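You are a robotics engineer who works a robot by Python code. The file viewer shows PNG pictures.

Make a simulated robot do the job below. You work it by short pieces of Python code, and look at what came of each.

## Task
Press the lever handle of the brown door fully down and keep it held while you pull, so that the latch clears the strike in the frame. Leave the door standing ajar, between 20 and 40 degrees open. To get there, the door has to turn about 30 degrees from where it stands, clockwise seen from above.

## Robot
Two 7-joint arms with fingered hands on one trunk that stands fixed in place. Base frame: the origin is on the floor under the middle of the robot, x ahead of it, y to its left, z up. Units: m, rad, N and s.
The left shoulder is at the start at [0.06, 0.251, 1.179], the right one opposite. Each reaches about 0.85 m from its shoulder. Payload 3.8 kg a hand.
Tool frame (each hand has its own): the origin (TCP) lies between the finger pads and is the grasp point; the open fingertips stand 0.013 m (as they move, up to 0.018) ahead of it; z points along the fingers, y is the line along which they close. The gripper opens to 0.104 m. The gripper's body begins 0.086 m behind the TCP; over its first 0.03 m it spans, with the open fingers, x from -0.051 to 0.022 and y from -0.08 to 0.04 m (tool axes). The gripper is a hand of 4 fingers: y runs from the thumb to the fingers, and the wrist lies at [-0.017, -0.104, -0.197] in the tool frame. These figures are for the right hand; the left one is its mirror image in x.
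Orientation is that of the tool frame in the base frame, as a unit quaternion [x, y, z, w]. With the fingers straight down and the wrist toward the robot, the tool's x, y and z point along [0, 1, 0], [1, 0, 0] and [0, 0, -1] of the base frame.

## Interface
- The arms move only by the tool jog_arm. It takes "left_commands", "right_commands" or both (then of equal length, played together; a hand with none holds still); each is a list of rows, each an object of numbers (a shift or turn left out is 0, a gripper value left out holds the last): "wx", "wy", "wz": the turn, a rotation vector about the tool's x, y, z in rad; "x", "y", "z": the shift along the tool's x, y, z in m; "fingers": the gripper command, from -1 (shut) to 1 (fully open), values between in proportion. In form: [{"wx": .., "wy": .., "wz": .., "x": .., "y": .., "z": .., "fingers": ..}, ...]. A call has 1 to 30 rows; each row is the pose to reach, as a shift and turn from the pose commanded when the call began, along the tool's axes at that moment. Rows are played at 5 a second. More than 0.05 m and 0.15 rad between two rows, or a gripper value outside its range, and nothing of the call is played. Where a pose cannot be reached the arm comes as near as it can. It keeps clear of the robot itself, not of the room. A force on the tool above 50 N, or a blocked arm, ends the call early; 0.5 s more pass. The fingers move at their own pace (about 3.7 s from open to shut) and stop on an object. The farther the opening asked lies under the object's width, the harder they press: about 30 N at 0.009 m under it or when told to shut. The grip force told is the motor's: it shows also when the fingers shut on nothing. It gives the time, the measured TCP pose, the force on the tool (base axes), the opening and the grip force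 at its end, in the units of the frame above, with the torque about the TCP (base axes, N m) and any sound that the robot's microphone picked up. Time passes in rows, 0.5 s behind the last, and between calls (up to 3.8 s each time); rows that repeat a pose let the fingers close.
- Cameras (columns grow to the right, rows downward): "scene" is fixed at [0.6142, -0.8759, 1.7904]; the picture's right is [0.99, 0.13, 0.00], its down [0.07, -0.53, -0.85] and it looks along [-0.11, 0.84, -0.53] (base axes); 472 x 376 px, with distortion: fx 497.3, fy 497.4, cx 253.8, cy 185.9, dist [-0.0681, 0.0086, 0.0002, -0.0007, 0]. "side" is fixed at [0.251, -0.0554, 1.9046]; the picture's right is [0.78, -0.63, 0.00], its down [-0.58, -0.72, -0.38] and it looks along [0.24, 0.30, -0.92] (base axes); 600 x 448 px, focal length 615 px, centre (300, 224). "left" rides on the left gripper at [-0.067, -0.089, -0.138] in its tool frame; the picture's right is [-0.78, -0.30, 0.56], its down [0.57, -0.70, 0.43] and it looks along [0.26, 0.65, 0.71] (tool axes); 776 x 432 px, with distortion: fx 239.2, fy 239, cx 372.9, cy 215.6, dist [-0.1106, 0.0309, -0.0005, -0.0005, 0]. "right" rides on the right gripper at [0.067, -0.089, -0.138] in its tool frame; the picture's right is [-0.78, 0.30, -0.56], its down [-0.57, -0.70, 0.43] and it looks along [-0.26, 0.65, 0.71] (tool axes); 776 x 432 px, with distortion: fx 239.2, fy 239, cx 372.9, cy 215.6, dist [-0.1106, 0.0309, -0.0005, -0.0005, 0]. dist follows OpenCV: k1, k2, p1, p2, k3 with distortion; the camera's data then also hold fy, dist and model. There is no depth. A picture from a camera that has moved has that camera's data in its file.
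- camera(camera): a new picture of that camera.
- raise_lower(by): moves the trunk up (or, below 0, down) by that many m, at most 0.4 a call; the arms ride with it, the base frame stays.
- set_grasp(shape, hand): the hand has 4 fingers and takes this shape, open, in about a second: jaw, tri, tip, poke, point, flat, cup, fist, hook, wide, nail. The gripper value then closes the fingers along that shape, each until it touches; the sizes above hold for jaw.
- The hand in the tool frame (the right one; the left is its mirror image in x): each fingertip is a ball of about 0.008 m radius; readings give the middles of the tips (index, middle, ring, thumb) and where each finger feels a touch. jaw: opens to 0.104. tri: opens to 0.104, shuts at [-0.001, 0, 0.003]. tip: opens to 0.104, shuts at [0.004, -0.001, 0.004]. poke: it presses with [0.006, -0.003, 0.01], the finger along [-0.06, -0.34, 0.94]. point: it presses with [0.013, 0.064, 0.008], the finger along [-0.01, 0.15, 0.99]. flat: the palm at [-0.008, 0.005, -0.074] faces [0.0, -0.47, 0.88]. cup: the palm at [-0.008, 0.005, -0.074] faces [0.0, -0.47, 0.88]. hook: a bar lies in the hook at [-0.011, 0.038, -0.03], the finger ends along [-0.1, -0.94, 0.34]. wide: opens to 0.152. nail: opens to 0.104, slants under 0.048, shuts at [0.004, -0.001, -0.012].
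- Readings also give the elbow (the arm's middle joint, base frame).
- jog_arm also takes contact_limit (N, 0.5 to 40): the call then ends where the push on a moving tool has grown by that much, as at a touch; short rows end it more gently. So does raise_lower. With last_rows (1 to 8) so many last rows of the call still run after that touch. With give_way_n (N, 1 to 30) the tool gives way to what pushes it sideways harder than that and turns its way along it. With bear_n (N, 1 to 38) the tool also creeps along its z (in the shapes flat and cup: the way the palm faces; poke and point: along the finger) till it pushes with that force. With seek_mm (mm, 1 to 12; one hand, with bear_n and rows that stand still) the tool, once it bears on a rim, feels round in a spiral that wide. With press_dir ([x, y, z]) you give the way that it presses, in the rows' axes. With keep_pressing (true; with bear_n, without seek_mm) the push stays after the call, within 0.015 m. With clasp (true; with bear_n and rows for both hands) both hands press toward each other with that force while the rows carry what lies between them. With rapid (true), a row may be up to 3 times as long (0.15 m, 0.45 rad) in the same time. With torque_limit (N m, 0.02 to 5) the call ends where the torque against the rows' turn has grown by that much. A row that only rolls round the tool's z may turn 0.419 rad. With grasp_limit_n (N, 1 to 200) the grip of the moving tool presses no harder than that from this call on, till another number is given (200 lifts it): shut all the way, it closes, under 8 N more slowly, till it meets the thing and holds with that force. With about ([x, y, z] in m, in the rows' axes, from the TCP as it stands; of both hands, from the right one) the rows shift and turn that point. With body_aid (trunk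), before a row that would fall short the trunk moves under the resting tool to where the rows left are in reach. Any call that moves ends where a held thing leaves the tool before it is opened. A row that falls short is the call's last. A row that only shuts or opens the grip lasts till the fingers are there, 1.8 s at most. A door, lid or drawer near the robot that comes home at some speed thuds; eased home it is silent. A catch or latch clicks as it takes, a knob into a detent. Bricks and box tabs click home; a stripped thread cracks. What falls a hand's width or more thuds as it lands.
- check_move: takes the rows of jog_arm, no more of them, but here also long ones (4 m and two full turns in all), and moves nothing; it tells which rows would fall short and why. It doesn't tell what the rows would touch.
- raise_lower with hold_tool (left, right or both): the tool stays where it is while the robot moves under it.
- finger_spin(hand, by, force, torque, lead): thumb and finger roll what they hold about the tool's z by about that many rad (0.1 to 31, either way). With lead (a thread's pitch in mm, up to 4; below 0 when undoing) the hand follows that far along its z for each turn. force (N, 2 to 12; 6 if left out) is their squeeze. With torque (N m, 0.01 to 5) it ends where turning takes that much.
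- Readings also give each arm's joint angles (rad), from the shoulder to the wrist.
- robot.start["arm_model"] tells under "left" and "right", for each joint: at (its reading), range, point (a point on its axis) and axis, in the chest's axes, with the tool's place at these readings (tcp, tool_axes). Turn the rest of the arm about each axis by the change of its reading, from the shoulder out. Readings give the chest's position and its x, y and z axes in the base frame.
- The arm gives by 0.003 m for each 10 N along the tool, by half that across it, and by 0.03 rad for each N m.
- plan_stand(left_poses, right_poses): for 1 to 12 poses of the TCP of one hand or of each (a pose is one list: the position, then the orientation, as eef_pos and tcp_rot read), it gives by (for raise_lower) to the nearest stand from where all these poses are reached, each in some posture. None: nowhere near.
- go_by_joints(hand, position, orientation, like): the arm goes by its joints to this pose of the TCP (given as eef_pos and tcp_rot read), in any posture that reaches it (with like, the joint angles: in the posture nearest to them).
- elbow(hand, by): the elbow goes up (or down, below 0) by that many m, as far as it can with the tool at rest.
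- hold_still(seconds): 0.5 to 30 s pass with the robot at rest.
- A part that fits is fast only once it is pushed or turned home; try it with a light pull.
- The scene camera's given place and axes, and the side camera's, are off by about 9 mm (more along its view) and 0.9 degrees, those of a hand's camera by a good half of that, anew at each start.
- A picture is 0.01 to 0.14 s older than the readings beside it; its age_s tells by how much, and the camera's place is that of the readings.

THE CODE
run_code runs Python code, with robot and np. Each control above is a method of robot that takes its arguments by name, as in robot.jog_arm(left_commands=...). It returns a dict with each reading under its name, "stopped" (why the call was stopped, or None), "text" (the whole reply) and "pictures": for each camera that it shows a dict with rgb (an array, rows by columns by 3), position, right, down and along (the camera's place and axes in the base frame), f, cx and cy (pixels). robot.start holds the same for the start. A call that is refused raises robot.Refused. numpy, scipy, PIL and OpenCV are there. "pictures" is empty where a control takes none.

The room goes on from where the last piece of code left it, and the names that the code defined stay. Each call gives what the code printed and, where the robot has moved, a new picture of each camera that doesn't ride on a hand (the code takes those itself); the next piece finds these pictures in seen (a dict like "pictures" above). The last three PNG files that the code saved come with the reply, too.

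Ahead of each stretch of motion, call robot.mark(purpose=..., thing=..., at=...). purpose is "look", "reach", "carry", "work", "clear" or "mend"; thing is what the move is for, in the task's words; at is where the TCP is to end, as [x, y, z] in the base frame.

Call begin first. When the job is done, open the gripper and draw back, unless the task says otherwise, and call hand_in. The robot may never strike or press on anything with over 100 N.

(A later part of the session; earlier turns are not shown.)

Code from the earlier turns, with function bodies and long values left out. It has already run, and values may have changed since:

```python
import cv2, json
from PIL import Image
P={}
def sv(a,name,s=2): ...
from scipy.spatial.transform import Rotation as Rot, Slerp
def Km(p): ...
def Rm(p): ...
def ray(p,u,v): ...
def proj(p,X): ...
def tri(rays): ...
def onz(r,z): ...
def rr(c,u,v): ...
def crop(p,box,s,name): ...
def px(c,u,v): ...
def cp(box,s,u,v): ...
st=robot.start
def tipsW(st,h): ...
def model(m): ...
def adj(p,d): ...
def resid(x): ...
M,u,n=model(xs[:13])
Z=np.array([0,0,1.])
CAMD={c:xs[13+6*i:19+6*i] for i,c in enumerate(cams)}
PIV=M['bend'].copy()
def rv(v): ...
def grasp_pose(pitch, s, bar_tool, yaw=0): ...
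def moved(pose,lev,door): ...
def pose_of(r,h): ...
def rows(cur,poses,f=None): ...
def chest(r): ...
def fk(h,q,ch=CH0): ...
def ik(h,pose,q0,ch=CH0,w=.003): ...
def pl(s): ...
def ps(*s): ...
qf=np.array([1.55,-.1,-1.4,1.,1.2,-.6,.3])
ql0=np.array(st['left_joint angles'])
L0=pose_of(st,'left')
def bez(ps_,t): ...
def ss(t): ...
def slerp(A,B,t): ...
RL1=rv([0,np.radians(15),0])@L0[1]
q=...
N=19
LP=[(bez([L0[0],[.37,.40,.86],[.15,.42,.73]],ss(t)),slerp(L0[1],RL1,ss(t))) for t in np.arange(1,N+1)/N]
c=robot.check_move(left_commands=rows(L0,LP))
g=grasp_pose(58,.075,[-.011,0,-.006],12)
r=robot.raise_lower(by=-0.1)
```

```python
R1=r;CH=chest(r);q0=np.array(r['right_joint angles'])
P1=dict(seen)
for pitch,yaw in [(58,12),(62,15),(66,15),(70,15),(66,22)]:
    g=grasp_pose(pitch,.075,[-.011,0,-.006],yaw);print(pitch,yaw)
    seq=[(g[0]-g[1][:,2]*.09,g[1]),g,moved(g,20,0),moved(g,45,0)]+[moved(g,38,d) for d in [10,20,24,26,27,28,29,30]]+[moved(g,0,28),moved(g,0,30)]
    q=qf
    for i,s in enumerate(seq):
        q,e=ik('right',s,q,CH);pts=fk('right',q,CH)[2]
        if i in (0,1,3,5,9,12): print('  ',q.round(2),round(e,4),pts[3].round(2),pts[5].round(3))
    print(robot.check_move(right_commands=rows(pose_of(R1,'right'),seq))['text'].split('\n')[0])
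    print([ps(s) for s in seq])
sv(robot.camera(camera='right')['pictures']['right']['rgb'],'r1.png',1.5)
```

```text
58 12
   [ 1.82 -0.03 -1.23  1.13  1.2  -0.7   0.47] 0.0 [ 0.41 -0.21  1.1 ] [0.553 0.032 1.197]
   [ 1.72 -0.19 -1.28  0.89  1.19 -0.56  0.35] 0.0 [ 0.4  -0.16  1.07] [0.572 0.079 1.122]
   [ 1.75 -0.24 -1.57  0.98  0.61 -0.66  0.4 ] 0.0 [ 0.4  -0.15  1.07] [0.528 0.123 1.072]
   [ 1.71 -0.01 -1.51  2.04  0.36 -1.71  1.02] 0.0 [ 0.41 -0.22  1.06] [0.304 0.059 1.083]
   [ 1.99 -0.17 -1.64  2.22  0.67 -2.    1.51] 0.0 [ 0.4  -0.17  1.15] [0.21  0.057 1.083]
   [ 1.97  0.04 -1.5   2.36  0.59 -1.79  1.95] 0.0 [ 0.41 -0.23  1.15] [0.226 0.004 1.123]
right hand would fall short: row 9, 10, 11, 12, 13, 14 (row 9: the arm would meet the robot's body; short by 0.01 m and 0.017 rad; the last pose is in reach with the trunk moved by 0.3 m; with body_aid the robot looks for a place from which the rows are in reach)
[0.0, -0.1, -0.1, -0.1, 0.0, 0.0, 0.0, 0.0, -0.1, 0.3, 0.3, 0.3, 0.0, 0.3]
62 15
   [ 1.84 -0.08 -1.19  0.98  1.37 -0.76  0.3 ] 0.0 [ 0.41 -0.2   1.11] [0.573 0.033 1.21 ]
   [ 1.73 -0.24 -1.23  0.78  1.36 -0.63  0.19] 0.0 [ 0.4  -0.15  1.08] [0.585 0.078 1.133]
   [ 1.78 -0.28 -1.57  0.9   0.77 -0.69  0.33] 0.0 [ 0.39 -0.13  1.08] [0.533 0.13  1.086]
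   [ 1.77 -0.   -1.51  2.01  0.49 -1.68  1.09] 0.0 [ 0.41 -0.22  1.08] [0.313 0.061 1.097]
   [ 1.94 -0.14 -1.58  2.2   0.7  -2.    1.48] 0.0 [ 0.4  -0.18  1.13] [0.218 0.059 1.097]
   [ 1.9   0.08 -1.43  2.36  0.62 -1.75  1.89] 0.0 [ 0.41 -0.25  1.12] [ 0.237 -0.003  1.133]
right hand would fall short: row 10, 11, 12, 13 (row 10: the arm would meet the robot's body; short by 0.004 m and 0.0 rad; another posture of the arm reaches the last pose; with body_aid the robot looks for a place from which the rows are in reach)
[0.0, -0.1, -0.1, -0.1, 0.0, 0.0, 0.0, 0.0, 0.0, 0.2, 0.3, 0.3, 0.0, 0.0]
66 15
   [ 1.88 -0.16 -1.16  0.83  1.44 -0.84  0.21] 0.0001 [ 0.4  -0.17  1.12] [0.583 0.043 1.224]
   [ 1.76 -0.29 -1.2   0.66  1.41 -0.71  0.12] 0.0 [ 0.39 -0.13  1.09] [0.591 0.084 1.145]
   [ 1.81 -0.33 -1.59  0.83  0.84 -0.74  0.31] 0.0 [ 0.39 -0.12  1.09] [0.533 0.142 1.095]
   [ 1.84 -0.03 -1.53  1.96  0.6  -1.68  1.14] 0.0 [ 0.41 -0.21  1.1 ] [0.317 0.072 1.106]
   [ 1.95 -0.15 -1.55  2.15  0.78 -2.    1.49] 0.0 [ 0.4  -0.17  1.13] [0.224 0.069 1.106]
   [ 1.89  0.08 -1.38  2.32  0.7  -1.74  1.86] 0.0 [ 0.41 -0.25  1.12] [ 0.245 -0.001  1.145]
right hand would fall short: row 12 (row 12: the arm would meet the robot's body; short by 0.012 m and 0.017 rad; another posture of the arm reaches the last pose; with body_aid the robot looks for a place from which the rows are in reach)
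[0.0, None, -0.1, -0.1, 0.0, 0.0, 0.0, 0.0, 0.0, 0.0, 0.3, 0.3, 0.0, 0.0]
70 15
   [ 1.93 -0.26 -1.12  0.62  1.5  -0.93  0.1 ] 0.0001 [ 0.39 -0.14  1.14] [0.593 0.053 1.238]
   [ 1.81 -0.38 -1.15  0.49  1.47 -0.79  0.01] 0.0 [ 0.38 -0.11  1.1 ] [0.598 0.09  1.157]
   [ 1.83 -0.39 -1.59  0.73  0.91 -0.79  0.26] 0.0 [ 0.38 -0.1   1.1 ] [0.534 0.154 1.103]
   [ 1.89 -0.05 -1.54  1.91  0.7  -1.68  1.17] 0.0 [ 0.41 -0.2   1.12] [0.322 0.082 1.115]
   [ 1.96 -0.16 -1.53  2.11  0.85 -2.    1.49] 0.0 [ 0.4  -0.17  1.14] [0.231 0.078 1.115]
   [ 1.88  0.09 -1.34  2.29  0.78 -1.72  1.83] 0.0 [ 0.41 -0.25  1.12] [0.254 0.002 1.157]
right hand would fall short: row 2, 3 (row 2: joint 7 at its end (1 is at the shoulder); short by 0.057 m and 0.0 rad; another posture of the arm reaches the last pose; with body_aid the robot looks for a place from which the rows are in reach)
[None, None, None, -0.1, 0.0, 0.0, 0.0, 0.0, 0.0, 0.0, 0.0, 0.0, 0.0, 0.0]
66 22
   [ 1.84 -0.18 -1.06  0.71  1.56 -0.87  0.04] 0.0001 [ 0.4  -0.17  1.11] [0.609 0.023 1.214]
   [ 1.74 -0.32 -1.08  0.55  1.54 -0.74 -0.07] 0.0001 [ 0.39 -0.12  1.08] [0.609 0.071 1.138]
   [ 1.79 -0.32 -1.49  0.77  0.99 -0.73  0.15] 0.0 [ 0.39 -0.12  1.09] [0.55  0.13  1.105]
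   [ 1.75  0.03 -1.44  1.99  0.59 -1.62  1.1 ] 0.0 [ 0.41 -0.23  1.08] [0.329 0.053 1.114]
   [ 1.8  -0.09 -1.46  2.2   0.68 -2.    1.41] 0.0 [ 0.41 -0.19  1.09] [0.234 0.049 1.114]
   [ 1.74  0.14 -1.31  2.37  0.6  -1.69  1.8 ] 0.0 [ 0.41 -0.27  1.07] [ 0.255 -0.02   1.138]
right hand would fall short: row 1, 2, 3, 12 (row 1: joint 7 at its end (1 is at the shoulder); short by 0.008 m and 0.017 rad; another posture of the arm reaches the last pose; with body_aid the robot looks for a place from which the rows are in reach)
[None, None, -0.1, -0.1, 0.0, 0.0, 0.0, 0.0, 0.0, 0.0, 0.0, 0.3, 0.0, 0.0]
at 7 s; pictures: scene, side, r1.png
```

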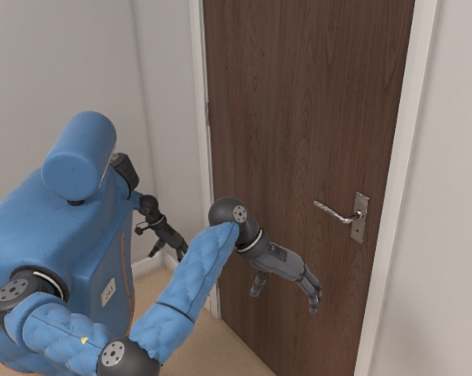

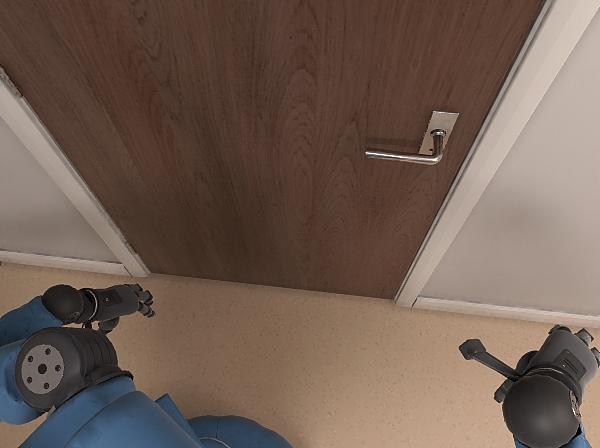

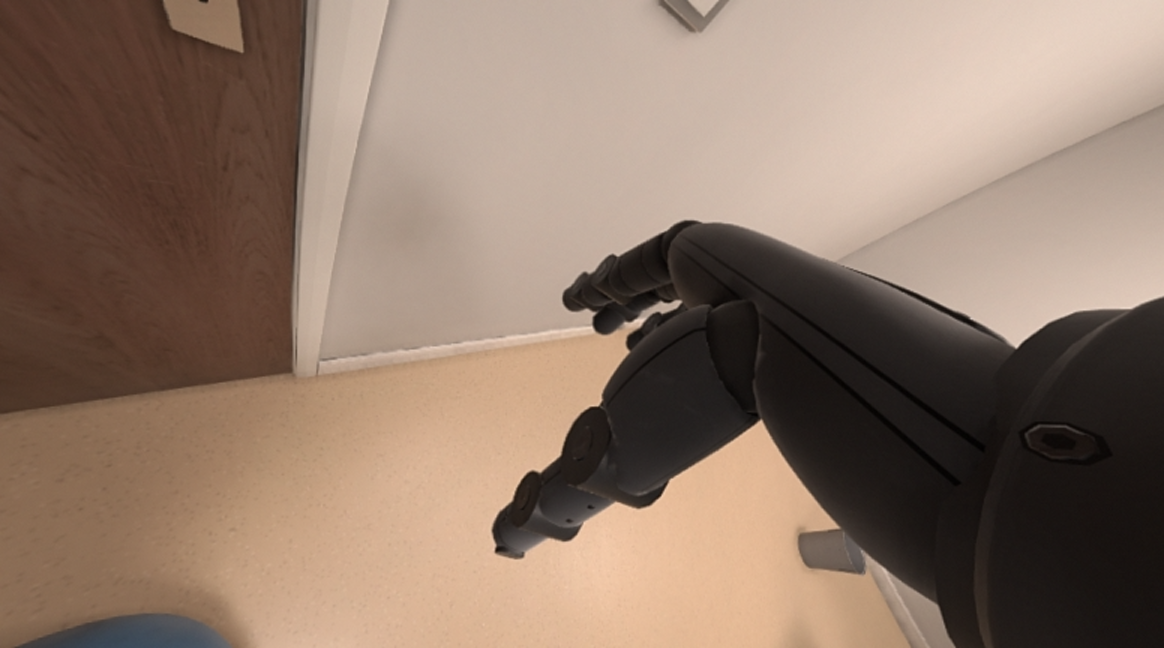

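```python
cur=pose_of(R1,'right')
for pitch,yaw in [(64,12),(66,8),(66,12),(68,8)]:
    g=grasp_pose(pitch,.078,[-.011,0,-.005],yaw);print(pitch,yaw)
    pre=(g[0]-g[1][:,2]*.055,g[1])
    AP=[(bez([cur[0],cur[0]+[0,.12,.06],pre[0]-g[1][:,2]*.06-n*.03,pre[0]],ss(t)),slerp(cur[1],g[1],ss(t))) for t in np.arange(1,9)/8]
    seq=AP+[g,moved(g,15,0),moved(g,30,0),moved(g,45,0)]+[moved(g,45,d) for d in [3,10,15,20,24,26,27,28]]+[moved(g,20,28),moved(g,0,28)]
    e_=seq[-1];seq+=[(e_[0]-e_[1][:,2]*.04,e_[1]),(e_[0]+[0,-.08,.07],e_[1]),(e_[0]+[.0,-.25,.07],rv([0,0,-.4])@e_[1])]
    q=q0
    for i,s in enumerate(seq):
        q,e=ik('right',s,q,CH);pts=fk('right',q,CH)[2]
        if i in (4,7,8,11,15,19,21,22,24): print('  ',i+1,q.round(2),round(e,4),pts[3].round(2),pts[5].round(3))
    print(robot.check_move(right_commands=rows(cur,seq))['text'].split('\n')[0])
```

```text
64 12
   5 [ 1.95  0.03 -1.25  1.26 -1.99  1.11 -2.35] 0.0 [ 0.41 -0.23  1.14] [0.517 0.023 1.253]
   8 [ 1.81 -0.17 -1.19  0.9  -1.86  0.78 -2.83] 0.0 [ 0.4  -0.17  1.1 ] [0.57  0.064 1.191]
   9 [ 1.75 -0.26 -1.22  0.76 -1.87  0.69 -2.9 ] 0.0 [ 0.4  -0.14  1.08] [0.578 0.089 1.142]
   12 [ 1.79 -0.31 -1.58  0.89 -2.43  0.75 -2.77] 0.0 [ 0.39 -0.12  1.08] [0.524 0.143 1.084]
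   16 [ 1.82 -0.08 -1.58  1.95 -2.64  1.77 -2.11] 0.0 [ 0.41 -0.2   1.09] [0.305 0.084 1.084]
   20 [ 2.05 -0.23 -1.66  2.12 -2.31  2.   -1.66] 0.0 [ 0.39 -0.15  1.16] [0.214 0.083 1.084]
   22 [ 1.87  0.03 -1.38  2.31 -2.48  1.82 -1.32] 0.0 [ 0.41 -0.23  1.12] [0.236 0.009 1.142]
   23 [ 1.92  0.04 -1.27  2.34 -2.37  1.88 -1.33] 0.0 [ 0.41 -0.23  1.14] [ 0.222 -0.004  1.177]
   25 [ 2.11  0.63 -1.04  2.5  -1.85  2.   -1.34] 0.0458 [ 0.34 -0.42  1.18] [ 0.238 -0.151  1.254]
right hand would fall short: row 20, 25 (row 20: the arm would meet the robot's body; short by 0.009 m and 0.017 rad; the last pose is in reach with the trunk moved by -0.15 m; with body_aid the robot looks for a place from which the rows are in reach)
66 8
   5 [ 1.98 -0.   -1.27  1.22 -1.99  1.15 -2.35] 0.0 [ 0.4  -0.22  1.15] [0.512 0.037 1.259]
   8 [ 1.86 -0.21 -1.23  0.87 -1.9   0.82 -2.79] 0.0 [ 0.4  -0.16  1.11] [0.561 0.079 1.201]
   9 [ 1.78 -0.29 -1.25  0.74 -1.92  0.73 -2.86] 0.0 [ 0.39 -0.13  1.09] [0.571 0.1   1.151]
   12 [ 1.81 -0.35 -1.64  0.87 -2.47  0.79 -2.72] 0.0 [ 0.38 -0.11  1.09] [0.516 0.156 1.08 ]
   16 [ 1.87 -0.13 -1.63  1.9  -2.59  1.8  -2.08] 0.0 [ 0.41 -0.18  1.11] [0.301 0.099 1.08 ]
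   20 [ 2.11 -0.28 -1.69  2.07 -2.23  2.   -1.64] 0.0 [ 0.38 -0.13  1.18] [0.212 0.098 1.08 ]
   22 [ 1.94  0.   -1.4   2.26 -2.38  1.83 -1.3 ] 0.0 [ 0.41 -0.22  1.14] [0.235 0.023 1.151]
   23 [ 2.    0.   -1.29  2.28 -2.27  1.88 -1.32] 0.0 [ 0.4  -0.22  1.16] [0.222 0.013 1.187]
   25 [ 2.18  0.62 -1.11  2.5  -1.8   2.   -1.3 ] 0.0345 [ 0.34 -0.42  1.2 ] [ 0.235 -0.142  1.251]
right hand would fall short: row 20, 25 (row 20: the arm would meet the robot's body; short by 0.005 m and 0.0 rad; the last pose is in reach with the trunk moved by -0.15 m; with body_aid the robot looks for a place from which the rows are in reach)
66 12
   5 [ 1.96  0.01 -1.25  1.21 -1.96  1.13 -2.38] 0.0 [ 0.41 -0.23  1.15] [0.522 0.026 1.257]
   8 [ 1.83 -0.21 -1.17  0.83 -1.83  0.81 -2.88] 0.0 [ 0.4  -0.16  1.11] [0.574 0.068 1.197]
   9 [ 1.76 -0.29 -1.2   0.71 -1.84  0.73 -2.94] 0.0 [ 0.39 -0.13  1.09] [0.581 0.092 1.148]
   12 [ 1.8  -0.34 -1.58  0.85 -2.4   0.78 -2.79] 0.0 [ 0.39 -0.12  1.09] [0.524 0.149 1.088]
   16 [ 1.84 -0.09 -1.59  1.93 -2.59  1.77 -2.09] 0.0 [ 0.41 -0.19  1.1 ] [0.307 0.09  1.088]
   20 [ 2.05 -0.23 -1.65  2.1  -2.27  2.   -1.66] 0.0 [ 0.39 -0.15  1.16] [0.217 0.088 1.088]
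   22 [ 1.87  0.03 -1.36  2.3  -2.44  1.81 -1.32] 0.0 [ 0.41 -0.23  1.12] [0.24  0.011 1.148]
   23 [ 1.92  0.04 -1.25  2.32 -2.33  1.86 -1.34] 0.0 [ 0.41 -0.24  1.14] [ 0.227 -0.002  1.184]
   25 [ 2.09  0.64 -1.01  2.5  -1.83  2.   -1.34] 0.0405 [ 0.34 -0.42  1.18] [ 0.239 -0.154  1.255]
right hand would fall short: row 25 (row 25: joint 4 at its end (1 is at the shoulder); short by 0.122 m and 0.297 rad; the last pose is in reach with the trunk moved by -0.15 m; with body_aid the robot looks for a place from which the rows are in reach)
68 8
   5 [ 1.99 -0.03 -1.26  1.18 -1.97  1.16 -2.38] 0.0 [ 0.4  -0.21  1.16] [0.517 0.041 1.263]
   8 [ 1.87 -0.25 -1.21  0.79 -1.87  0.85 -2.85] 0.0 [ 0.39 -0.15  1.12] [0.565 0.084 1.207]
   9 [ 1.8  -0.32 -1.23  0.67 -1.88  0.76 -2.91] 0.0 [ 0.39 -0.12  1.1 ] [0.574 0.104 1.157]
   12 [ 1.82 -0.38 -1.64  0.82 -2.43  0.82 -2.74] 0.0 [ 0.38 -0.1   1.09] [0.516 0.162 1.085]
   16 [ 1.89 -0.14 -1.63  1.88 -2.54  1.81 -2.07] 0.0 [ 0.4  -0.18  1.11] [0.304 0.105 1.085]
   20 [ 2.11 -0.28 -1.68  2.04 -2.19  2.   -1.64] 0.0 [ 0.38 -0.13  1.18] [0.215 0.103 1.085]
   22 [ 1.94  0.   -1.38  2.25 -2.34  1.81 -1.31] 0.0 [ 0.41 -0.22  1.14] [0.24  0.024 1.157]
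   23 [ 2.    0.01 -1.27  2.25 -2.23  1.86 -1.33] 0.0 [ 0.4  -0.23  1.16] [0.227 0.015 1.193]
   25 [ 2.16  0.63 -1.09  2.5  -1.78  2.   -1.31] 0.0292 [ 0.34 -0.42  1.19] [ 0.237 -0.146  1.253]
right hand would fall short: row 25 (row 25: the arm would meet the robot's body; short by 0.169 m and 0.401 rad; the last pose is in reach with the trunk moved by -0.15 m; with body_aid the robot looks for a place from which the rows are in reach)
at 7 s; pictures: scene, side
```

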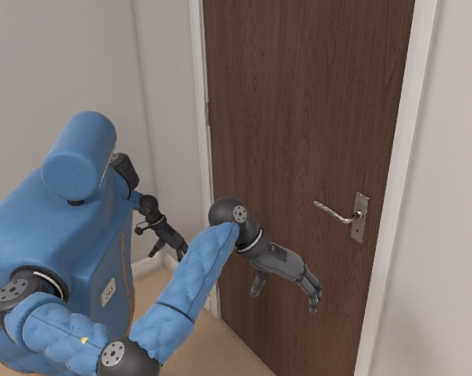

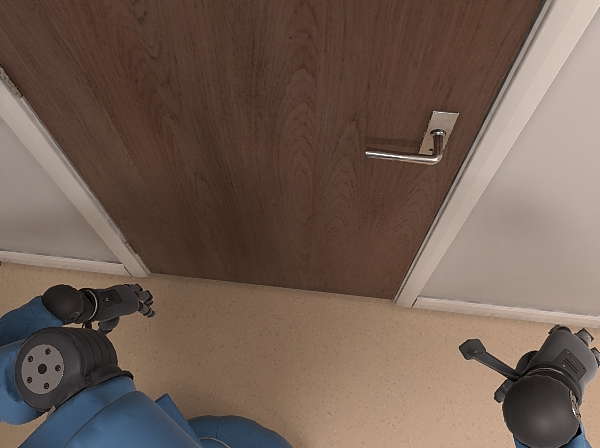

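```python
BT=[-.011,0,-.005]
g=grasp_pose(65,.078,BT,12)
pre=(g[0]-g[1][:,2]*.05,g[1])
N=15;tt=np.arange(1,N+1)/N
AP=[(bez([cur[0],cur[0]+[0,.12,.04],pre[0]-g[1][:,2]*.05-n*.025,pre[0]],ss(t)),slerp(cur[1],g[1],ss(t))) for t in tt]
fg=[1-1.08*min(1,t*1.35) for t in tt]
print(np.linalg.norm(np.diff([s[0] for s in AP],axis=0),axis=1).max())
cm=rows(cur,AP,fg);c=robot.check_move(right_commands=cm);print(c['text']);assert 'every row is in reach' in c['text']
robot.mark(purpose='reach',thing='lever handle of the brown door',at=[float(v) for v in g[0]])
r=robot.jog_arm(right_commands=cm);CMD=AP[-1]
def show(r):
    print('t',r['time'],'stopped',r['stopped'])
    print('\n'.join(l for l in r['text'].split('\n') if not l.startswith(('left_','time','chest axes','trunk'))))
show(r);print(pl(CMD))
R2=r;PR2=robot.camera(camera='right')['pictures']['right']
def overlay(p,name,pts,s=2,box=None):
    a=cv2.resize(np.ascontiguousarray(p['rgb']),None,fx=s,fy=s,interpolation=cv2.INTER_CUBIC)
    for uv in proj(p,np.array(pts)): cv2.circle(a,tuple(int(round(v)) for v in (uv+.5)*s-.5),3,(0,255,0),-1)
    if box: a=a[box[1]*s:box[3]*s,box[0]*s:box[2]*s]
    Image.fromarray(a).save(name)
MP=[M[k] for k in ['rose','bend','tip','pTL','pTR','pBL','pBR','key']]+[PIV-u*s for s in (.03,.055,.078,.1)]
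overlay(adj(PR2,CAMD['right']),'r2.png',MP)
```

```text
0.04423764330457631
every row is in reach
right fingertips at the last pose, as now bent (base frame): [[0.683, 0.278, 1.09], [0.701, 0.264, 1.086], [0.719, 0.248, 1.085], [0.616, 0.193, 1.04]]
t 11.0 stopped None
right_eef_pos: [0.6539, 0.2314, 1.0652]
right_tcp_rot: [0.351, 0.905, 0.239, -0.011]
right_contact_force: [0.3, -0.1, 0.5]
right_moment: [0.01, -0.03, 0.01]
right_finger_gap: 0.047
right_grasp_force: 0.1
right_shape: jaw
right_fingertips: [[0.0106, 0.0318, 0.0036], [-0.0103, 0.0318, 0.0045], [-0.0322, 0.0323, -0.0001], [-0.0004, -0.0326, 0.0028]]
right_joint angles: [1.958, -0.141, -1.477, 0.906, -1.597, 0.644, -2.777]
right_elbow: [0.4019, -0.1756, 1.1445]
right joints allow a turn about the tool's z of: [1.047, 0.0]
chest position: [0.0751, 0.0021, 1.0802]
[0.6549670530864736, 0.23222643802750983, 1.0626666559606235, 0.34983622740622844, 0.9060165603907633, 0.2379108482643311, -0.012125781212540182]
at 11 s; pictures: scene, side, r2.png
```

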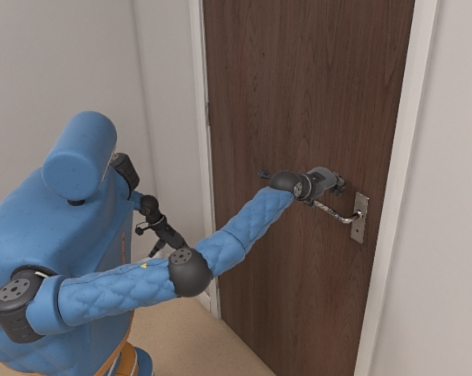

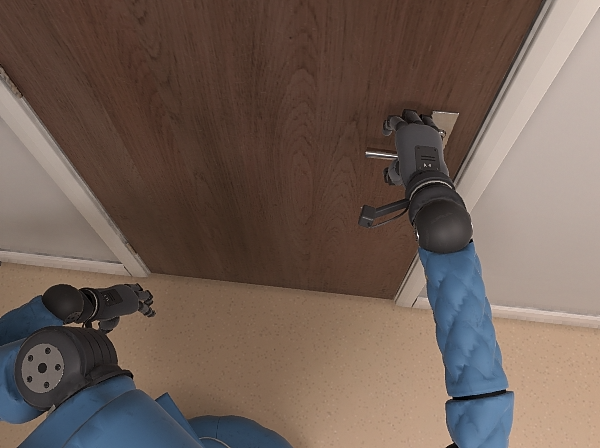

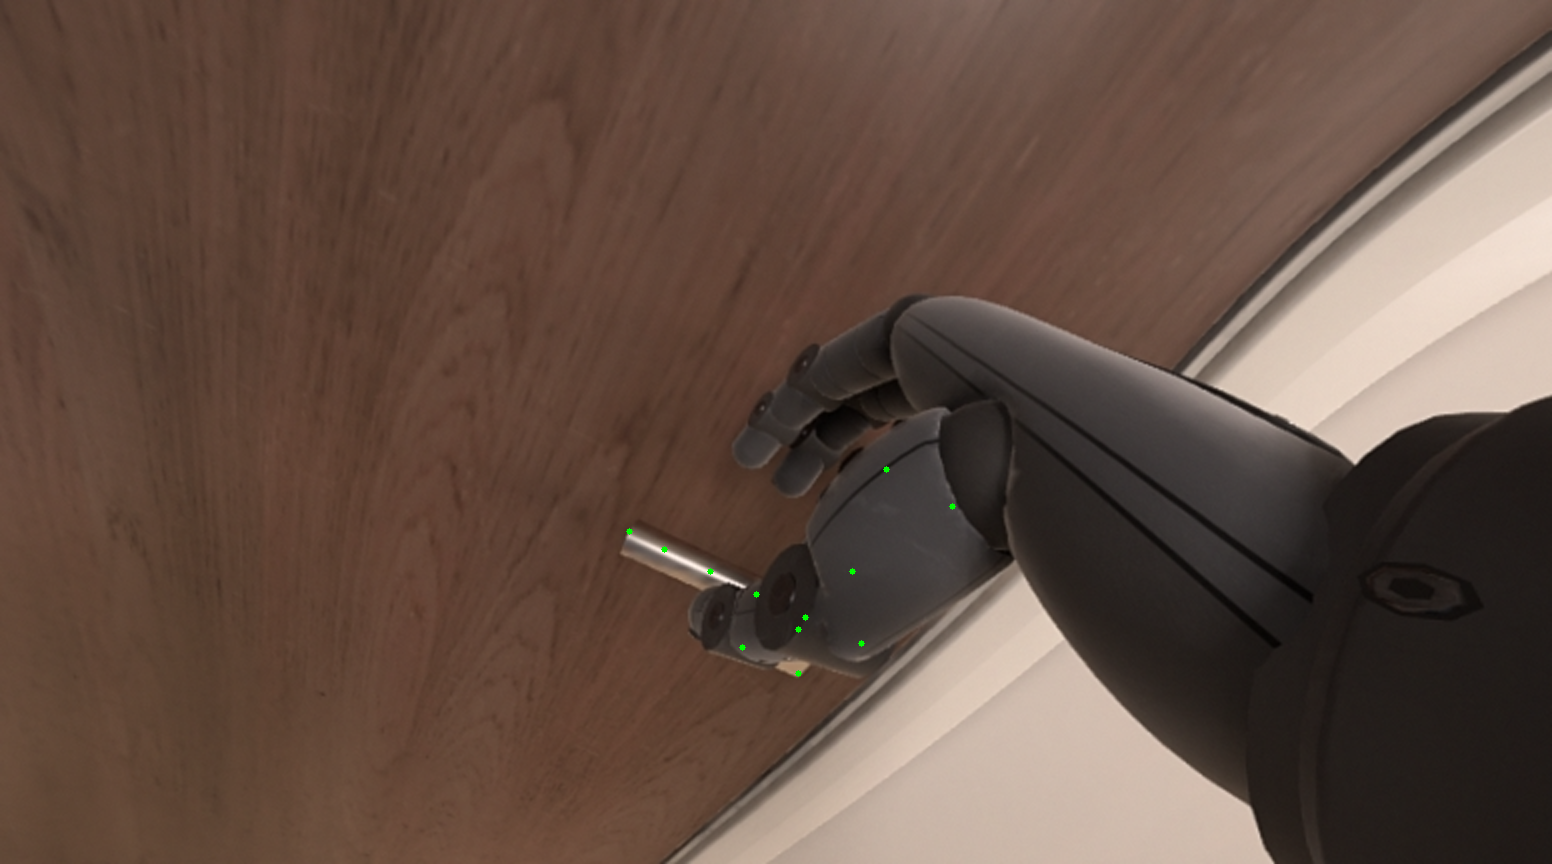

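```python
rr_=robot.camera(camera='right');print(rr_['text'][:200])
now=pose_of(rr_,'right') if 'right_eef_pos' in rr_ else pose_of(R2,'right');print(now[0])
gt=(g[0]-g[1][:,1]*.0007,g[1])
tt=np.arange(1,7)/6
seq=[(now[0]+(gt[0]-now[0])*ss(t),slerp(now[1],gt[1],ss(t))) for t in tt]
cm=rows(now,seq,[-.08-.2*t for t in tt])
c=robot.check_move(right_commands=cm+rows(now,[moved(gt,l,0) for l in (10,20,30,45)]+[moved(gt,40,d) for d in (5,10,15,20,24,26,27,28)]));print(c['text'])
r=robot.jog_arm(right_commands=cm,contact_limit=10);show(r)
if r['stopped'] is None:
    r=robot.jog_arm(right_commands=[dict(fingers=-1)]*2);show(r)
R3=r;print(pl(gt))
overlay(adj(robot.camera(camera='right')['pictures']['right'],CAMD['right']),'r3.png',MP,4,(250,130,520,360))
```

```text
taken
[0.6539 0.2314 1.0652]
every row is in reach
right fingertips at the last pose, as now bent (base frame): [[0.419, 0.117, 0.964], [0.426, 0.1, 0.974], [0.431, 0.084, 0.988], [0.371, 0.075, 0.949]]
t 13.7 stopped None
right_eef_pos: [0.662, 0.2528, 1.0183]
right_tcp_rot: [0.347, 0.907, 0.237, -0.014]
right_contact_force: [0.4, 0.8, 0.6]
right_moment: [-0.02, 0.0, -0.01]
right_finger_gap: 0.0379
right_grasp_force: 0.1
right_shape: jaw
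right_fingertips: [[0.0088, 0.0258, 0.0041], [-0.0112, 0.0272, 0.0038], [-0.0317, 0.0269, 0.0006], [0.0, -0.0268, 0.0029]]
right_joint angles: [1.871, -0.229, -1.489, 0.784, -1.593, 0.585, -2.864]
right_elbow: [0.3952, -0.1465, 1.1127]
right joints allow a turn about the tool's z of: [0.698, 0.0]
chest position: [0.0752, 0.0023, 1.0802]
t 16.5 stopped None
right_eef_pos: [0.6623, 0.254, 1.0163]
right_tcp_rot: [0.349, 0.907, 0.237, -0.015]
right_contact_force: [-0.3, 0.8, -6.5]
right_mean force: [0.01, 0.22, -0.81]
right_moment: [0.06, 0.05, -0.1]
right_finger_gap: 0.0056
right_grasp_force: 30.5
right_shape: jaw
right_fingertips: [[0.0077, 0.0121, 0.0041], [-0.0112, 0.0081, 0.0037], [-0.0301, 0.0046, 0.0002], [0.0004, -0.012, 0.0019]]
right_touch: [[0.0092, 0.0071, 0.0031], [-0.0085, 0.0043, 0.0012], -, [-0.001, -0.0073, -0.0004]]
right_joint angles: [1.873, -0.225, -1.494, 0.791, -1.6, 0.583, -2.848]
right_elbow: [0.3981, -0.1505, 1.1112]
right joints allow a turn about the tool's z of: [0.698, 0.0]
chest position: [0.076, 0.0032, 1.0795]
[0.6617436414109426, 0.2537563403661132, 1.0180456838065917, 0.3498362274062283, 0.9060165603907634, 0.23791084826433112, -0.012125781212540161]
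at 17 s; pictures: scene, side, r3.png
```

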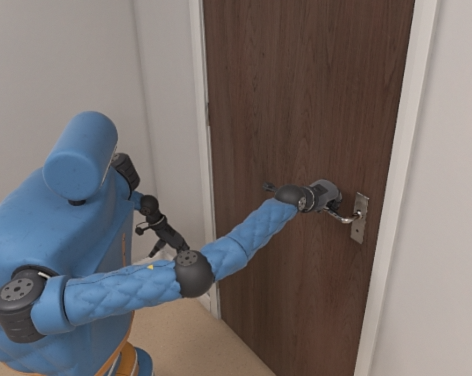

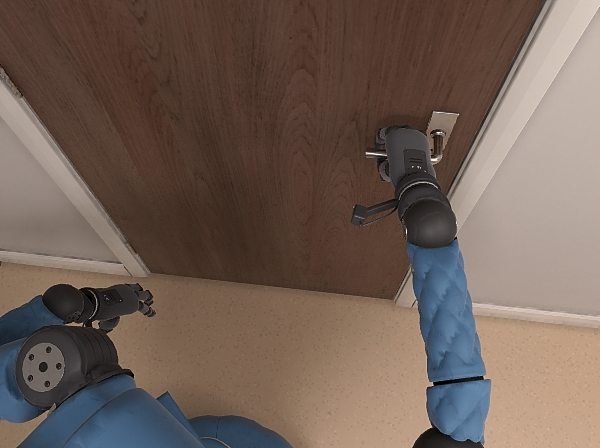

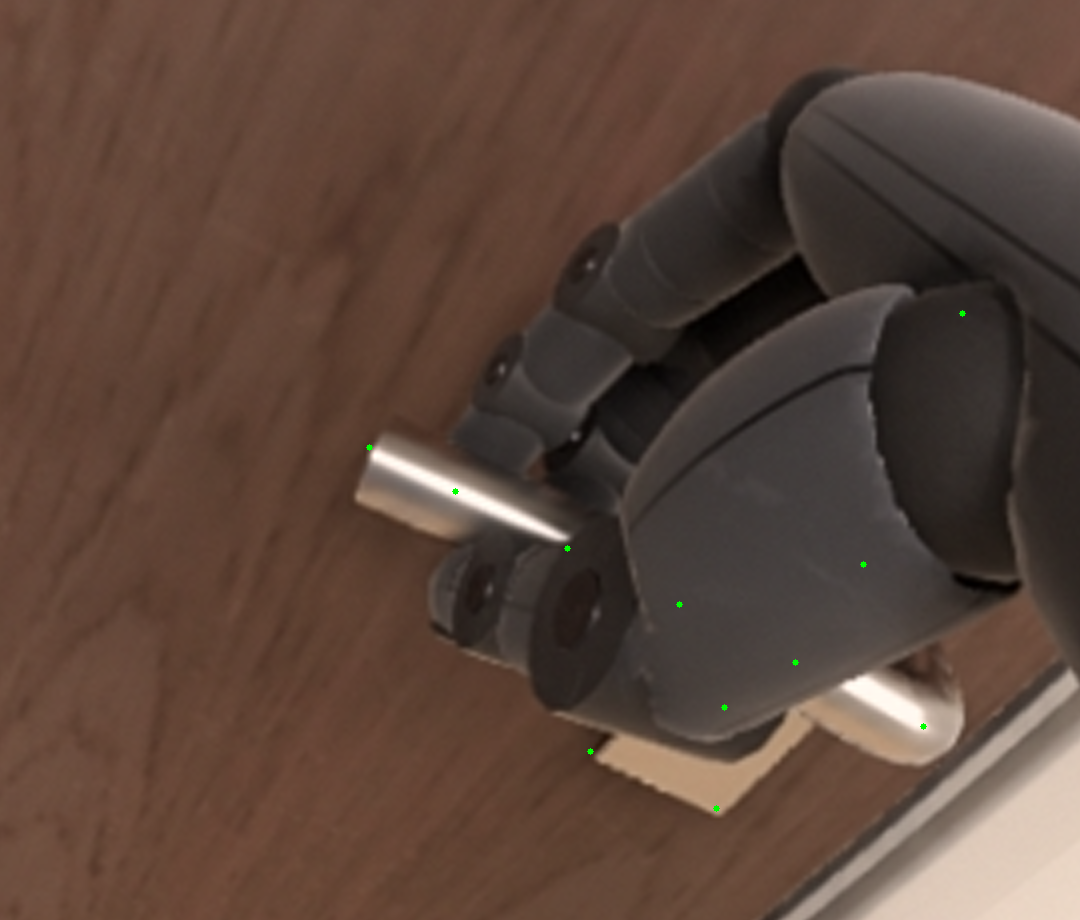

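```python
G=gt
robot.mark(purpose='work',thing='lever handle of the brown door',at=[float(v) for v in moved(G,38,0)[0]])
ls=[22*ss(t) for t in np.arange(1,8)/7]
r=robot.jog_arm(right_commands=rows(G,[moved(G,l,0) for l in ls]),contact_limit=30);show(r);R4=r
def state(r,lev,door,tag):
    now=pose_of(r,'right');want=moved(G,lev,door)
    print('pos err (u,n,z)',np.array([u,n,Z])@(now[0]-want[0]),'rot err',Rot.from_matrix(now[1]@want[1].T).as_rotvec())
    F=np.array(r['right_contact_force']);B=rv(-Z*np.radians(door))@rv(-n*np.radians(lev))
    print('force: along lever, into door, lever-up',np.array([-u,n,Z])@B.T@F,' tool',now[1].T@F)
    I=np.eye(3)
    pts=[moved((M[k],I),0,door)[0] for k in ['rose','pTL','pTR','pBL','pBR','key']]+[moved((PIV-u*s,I),lev,door)[0] for s in (0,.03,.055,.078,.1,.1164)]
    overlay(adj(robot.camera(camera='right')['pictures']['right'],CAMD['right']),'r'+tag+'.png',pts,4,(250,130,520,360))
    return pts
pts=state(r,22,0,'4')
overlay(adj(robot.camera(camera='side')['pictures']['side'],CAMD['side']),'s4.png',pts,6,(330,90,490,230))
```

```text
t 18.6 stopped None
right_eef_pos: [0.6685, 0.2494, 0.9921]
right_tcp_rot: [0.313, 0.923, 0.162, 0.155]
right_contact_force: [4.7, 3.1, 0.1]
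right_moment: [0.02, 0.11, -0.15]
right_finger_gap: 0.0022
right_grasp_force: 30.1
right_shape: jaw
right_fingertips: [[0.0078, 0.0091, 0.0028], [-0.011, 0.0016, 0.001], [-0.0296, 0.0022, 0.0009], [0.0007, 0.0, -0.0012]]
right_touch: [[0.0099, 0.015, -0.0151], -, -, [0.001, 0.0011, -0.0073]]
right_joint angles: [1.925, -0.264, -1.656, 0.869, -1.93, 0.606, -2.702]
right_elbow: [0.3917, -0.1383, 1.1252]
right joints allow a turn about the tool's z of: [0.698, 0.0]
chest position: [0.0749, 0.0022, 1.0813]
pos err (u,n,z) [0.0003 0.0017 0.0075] rot err [0.0076 0.003  0.0016]
force: along lever, into door, lever-up [-1.0958  5.5134 -0.3349]  tool [-1.6254  4.8488  2.3574]
at 19 s; pictures: scene, side, r4.png, s4.png
```

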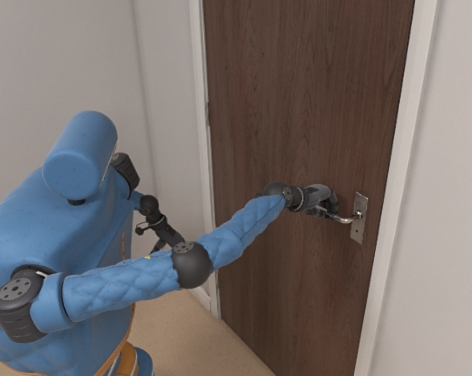

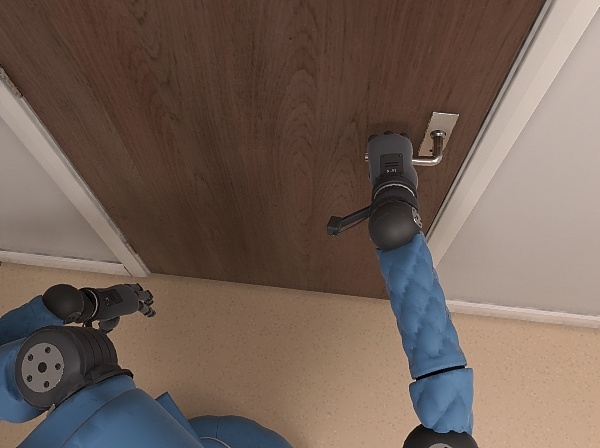

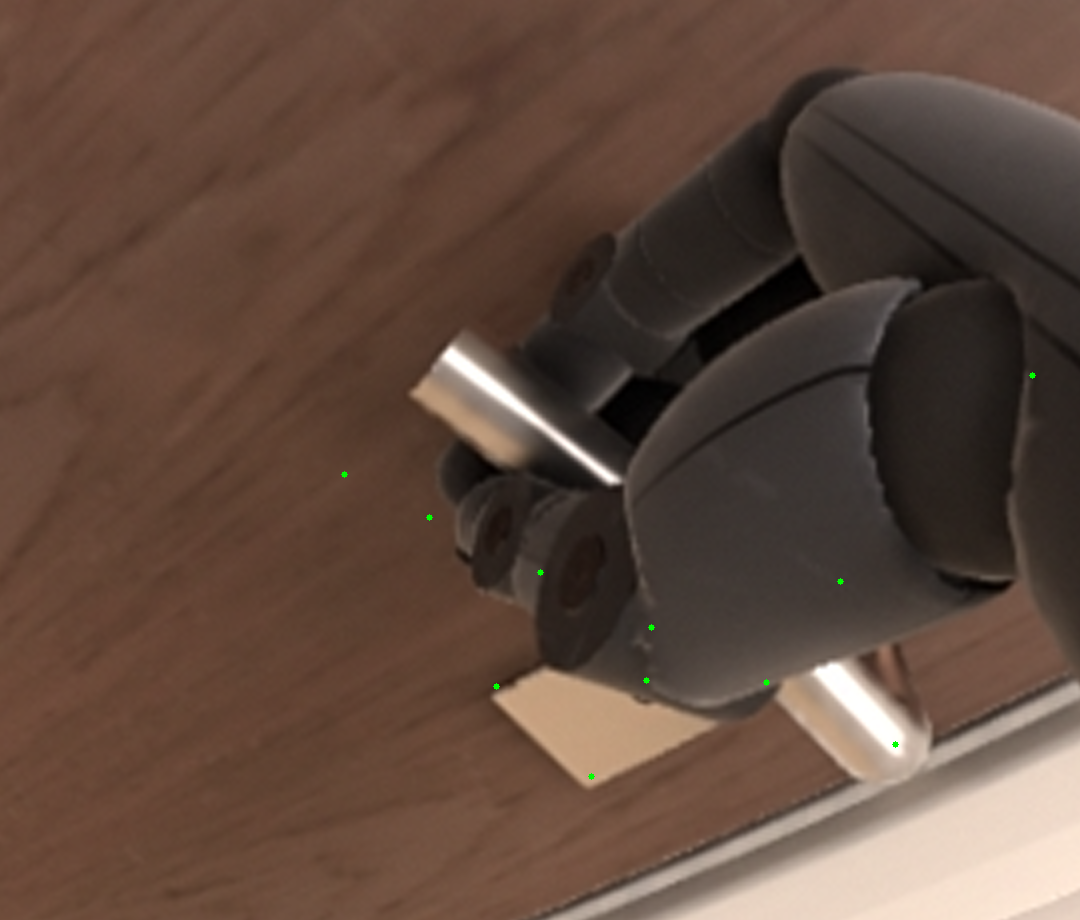

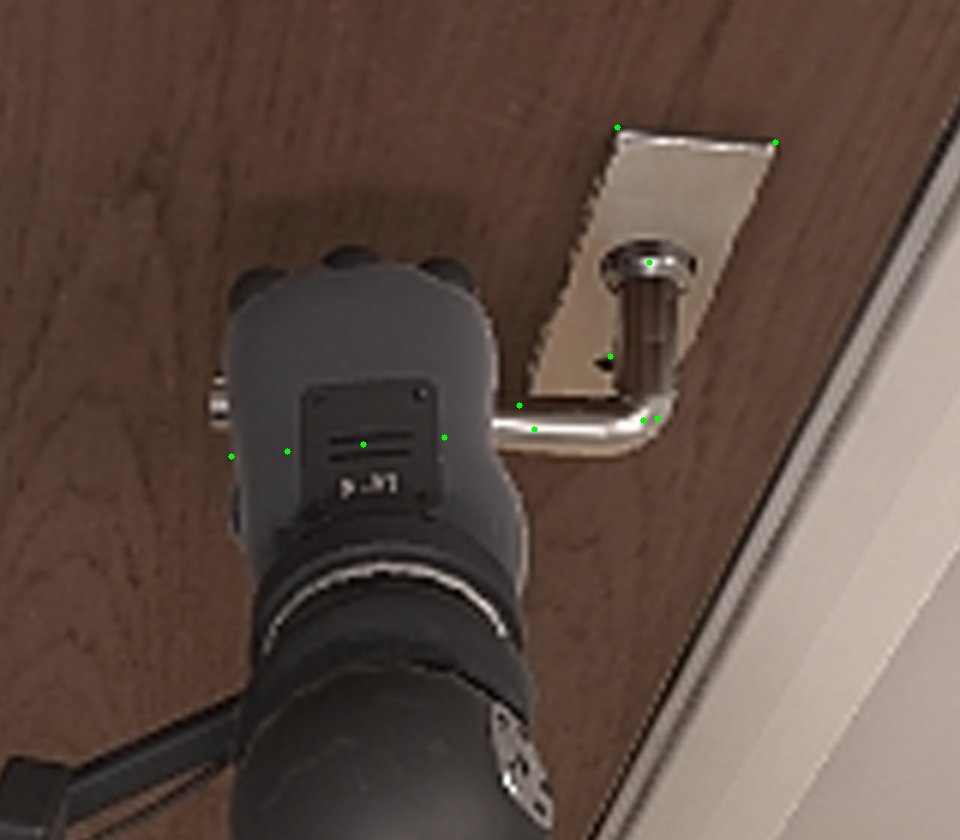

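```python
pr=robot.camera(camera='right')['pictures']['right']
# tool pose from the camera's place
p0,R0_=pose_of(st,'right');Rc0=Rm(P['right']);Rtc=R0_.T@Rc0;ptc=R0_.T@(P['right']['position']-p0)
def tool_from_cam(p):
    R=Rot.from_matrix(Rm(p)@Rtc.T).as_matrix();return p['position']-R@ptc,R
now=tool_from_cam(pr);print(now[0],Rot.from_matrix(now[1]).as_quat(),moved(G,22,0)[0])
c=robot.check_move(right_commands=[dict(x=0)]);print(c.keys(),c['text'])
pa=adj(pr,CAMD['right']);bx=(250,130,520,360)
def tool_pt(uv,x):
    o,d=ray(pa,*cp(bx,4,*uv));o=now[1].T@(o-now[0]);d=now[1].T@d;return o+d*(x-o[0])/d[0]
for nm,uv,x in [('DIP(r3)',(500,370),.017),('PIP',(588,272),.02),('MCP',(835,120),.021),('prox inner',(680,335),.014),('prox inner2',(800,260),.014),('palm edge',(835,298),.016),('mid inner',(625,385),.012)]: print(nm,tool_pt(uv,x))
o,d=ray(pa,*cp(bx,4,443,356));t=((PIV-o)@n)/(d@n);X_=o+d*t;print('tip rel pivot',np.array([u,n,Z])@(X_-PIV),np.degrees(np.arctan2(-(X_-PIV)[2],-(X_-PIV)@u)))
print('tip in tool',now[1].T@(X_-now[0]),'pivot in tool',now[1].T@(PIV-now[0]))
a=(255*(pr['rgb']/255.)**.6).astype(np.uint8);sv(a[130:360,300:560],'r4b.png',5)
crop(robot.camera(camera='scene')['pictures']['scene'],(255,165,390,255),9,'c2.png')
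sv(robot.camera(camera='left')['pictures']['left']['rgb'],'l4.png',1.5)
```

```text
[0.6685 0.2485 0.9911] [0.3136 0.9228 0.1619 0.1546] [0.6671 0.2484 0.9846]
dict_keys(['stopped', 'text', 'every row is in reach', 'right fingertips at the last pose, as now bent (base frame)', 'pictures']) every row is in reach
right fingertips at the last pose, as now bent (base frame): [[0.667, 0.261, 0.985], [0.677, 0.242, 0.987], [0.692, 0.231, 0.991], [0.666, 0.249, 0.986]]
DIP(r3) [ 0.017   0.0203 -0.0108]
PIP [ 0.02    0.0246 -0.0372]
MCP [ 0.021   0.0139 -0.0874]
prox inner [ 0.014   0.0031 -0.0569]
prox inner2 [ 0.014   0.0032 -0.077 ]
palm edge [ 0.016  -0.0104 -0.0847]
mid inner [ 0.012   0.0028 -0.0439]
tip rel pivot [-0.1143  0.     -0.0153] 7.609733114885435
tip in tool [ 0.0298  0.0094 -0.0179] pivot in tool [-0.0849 -0.0023 -0.0166]
at 19 s; pictures: scene, side, r4b.png, c2.png, l4.png
```

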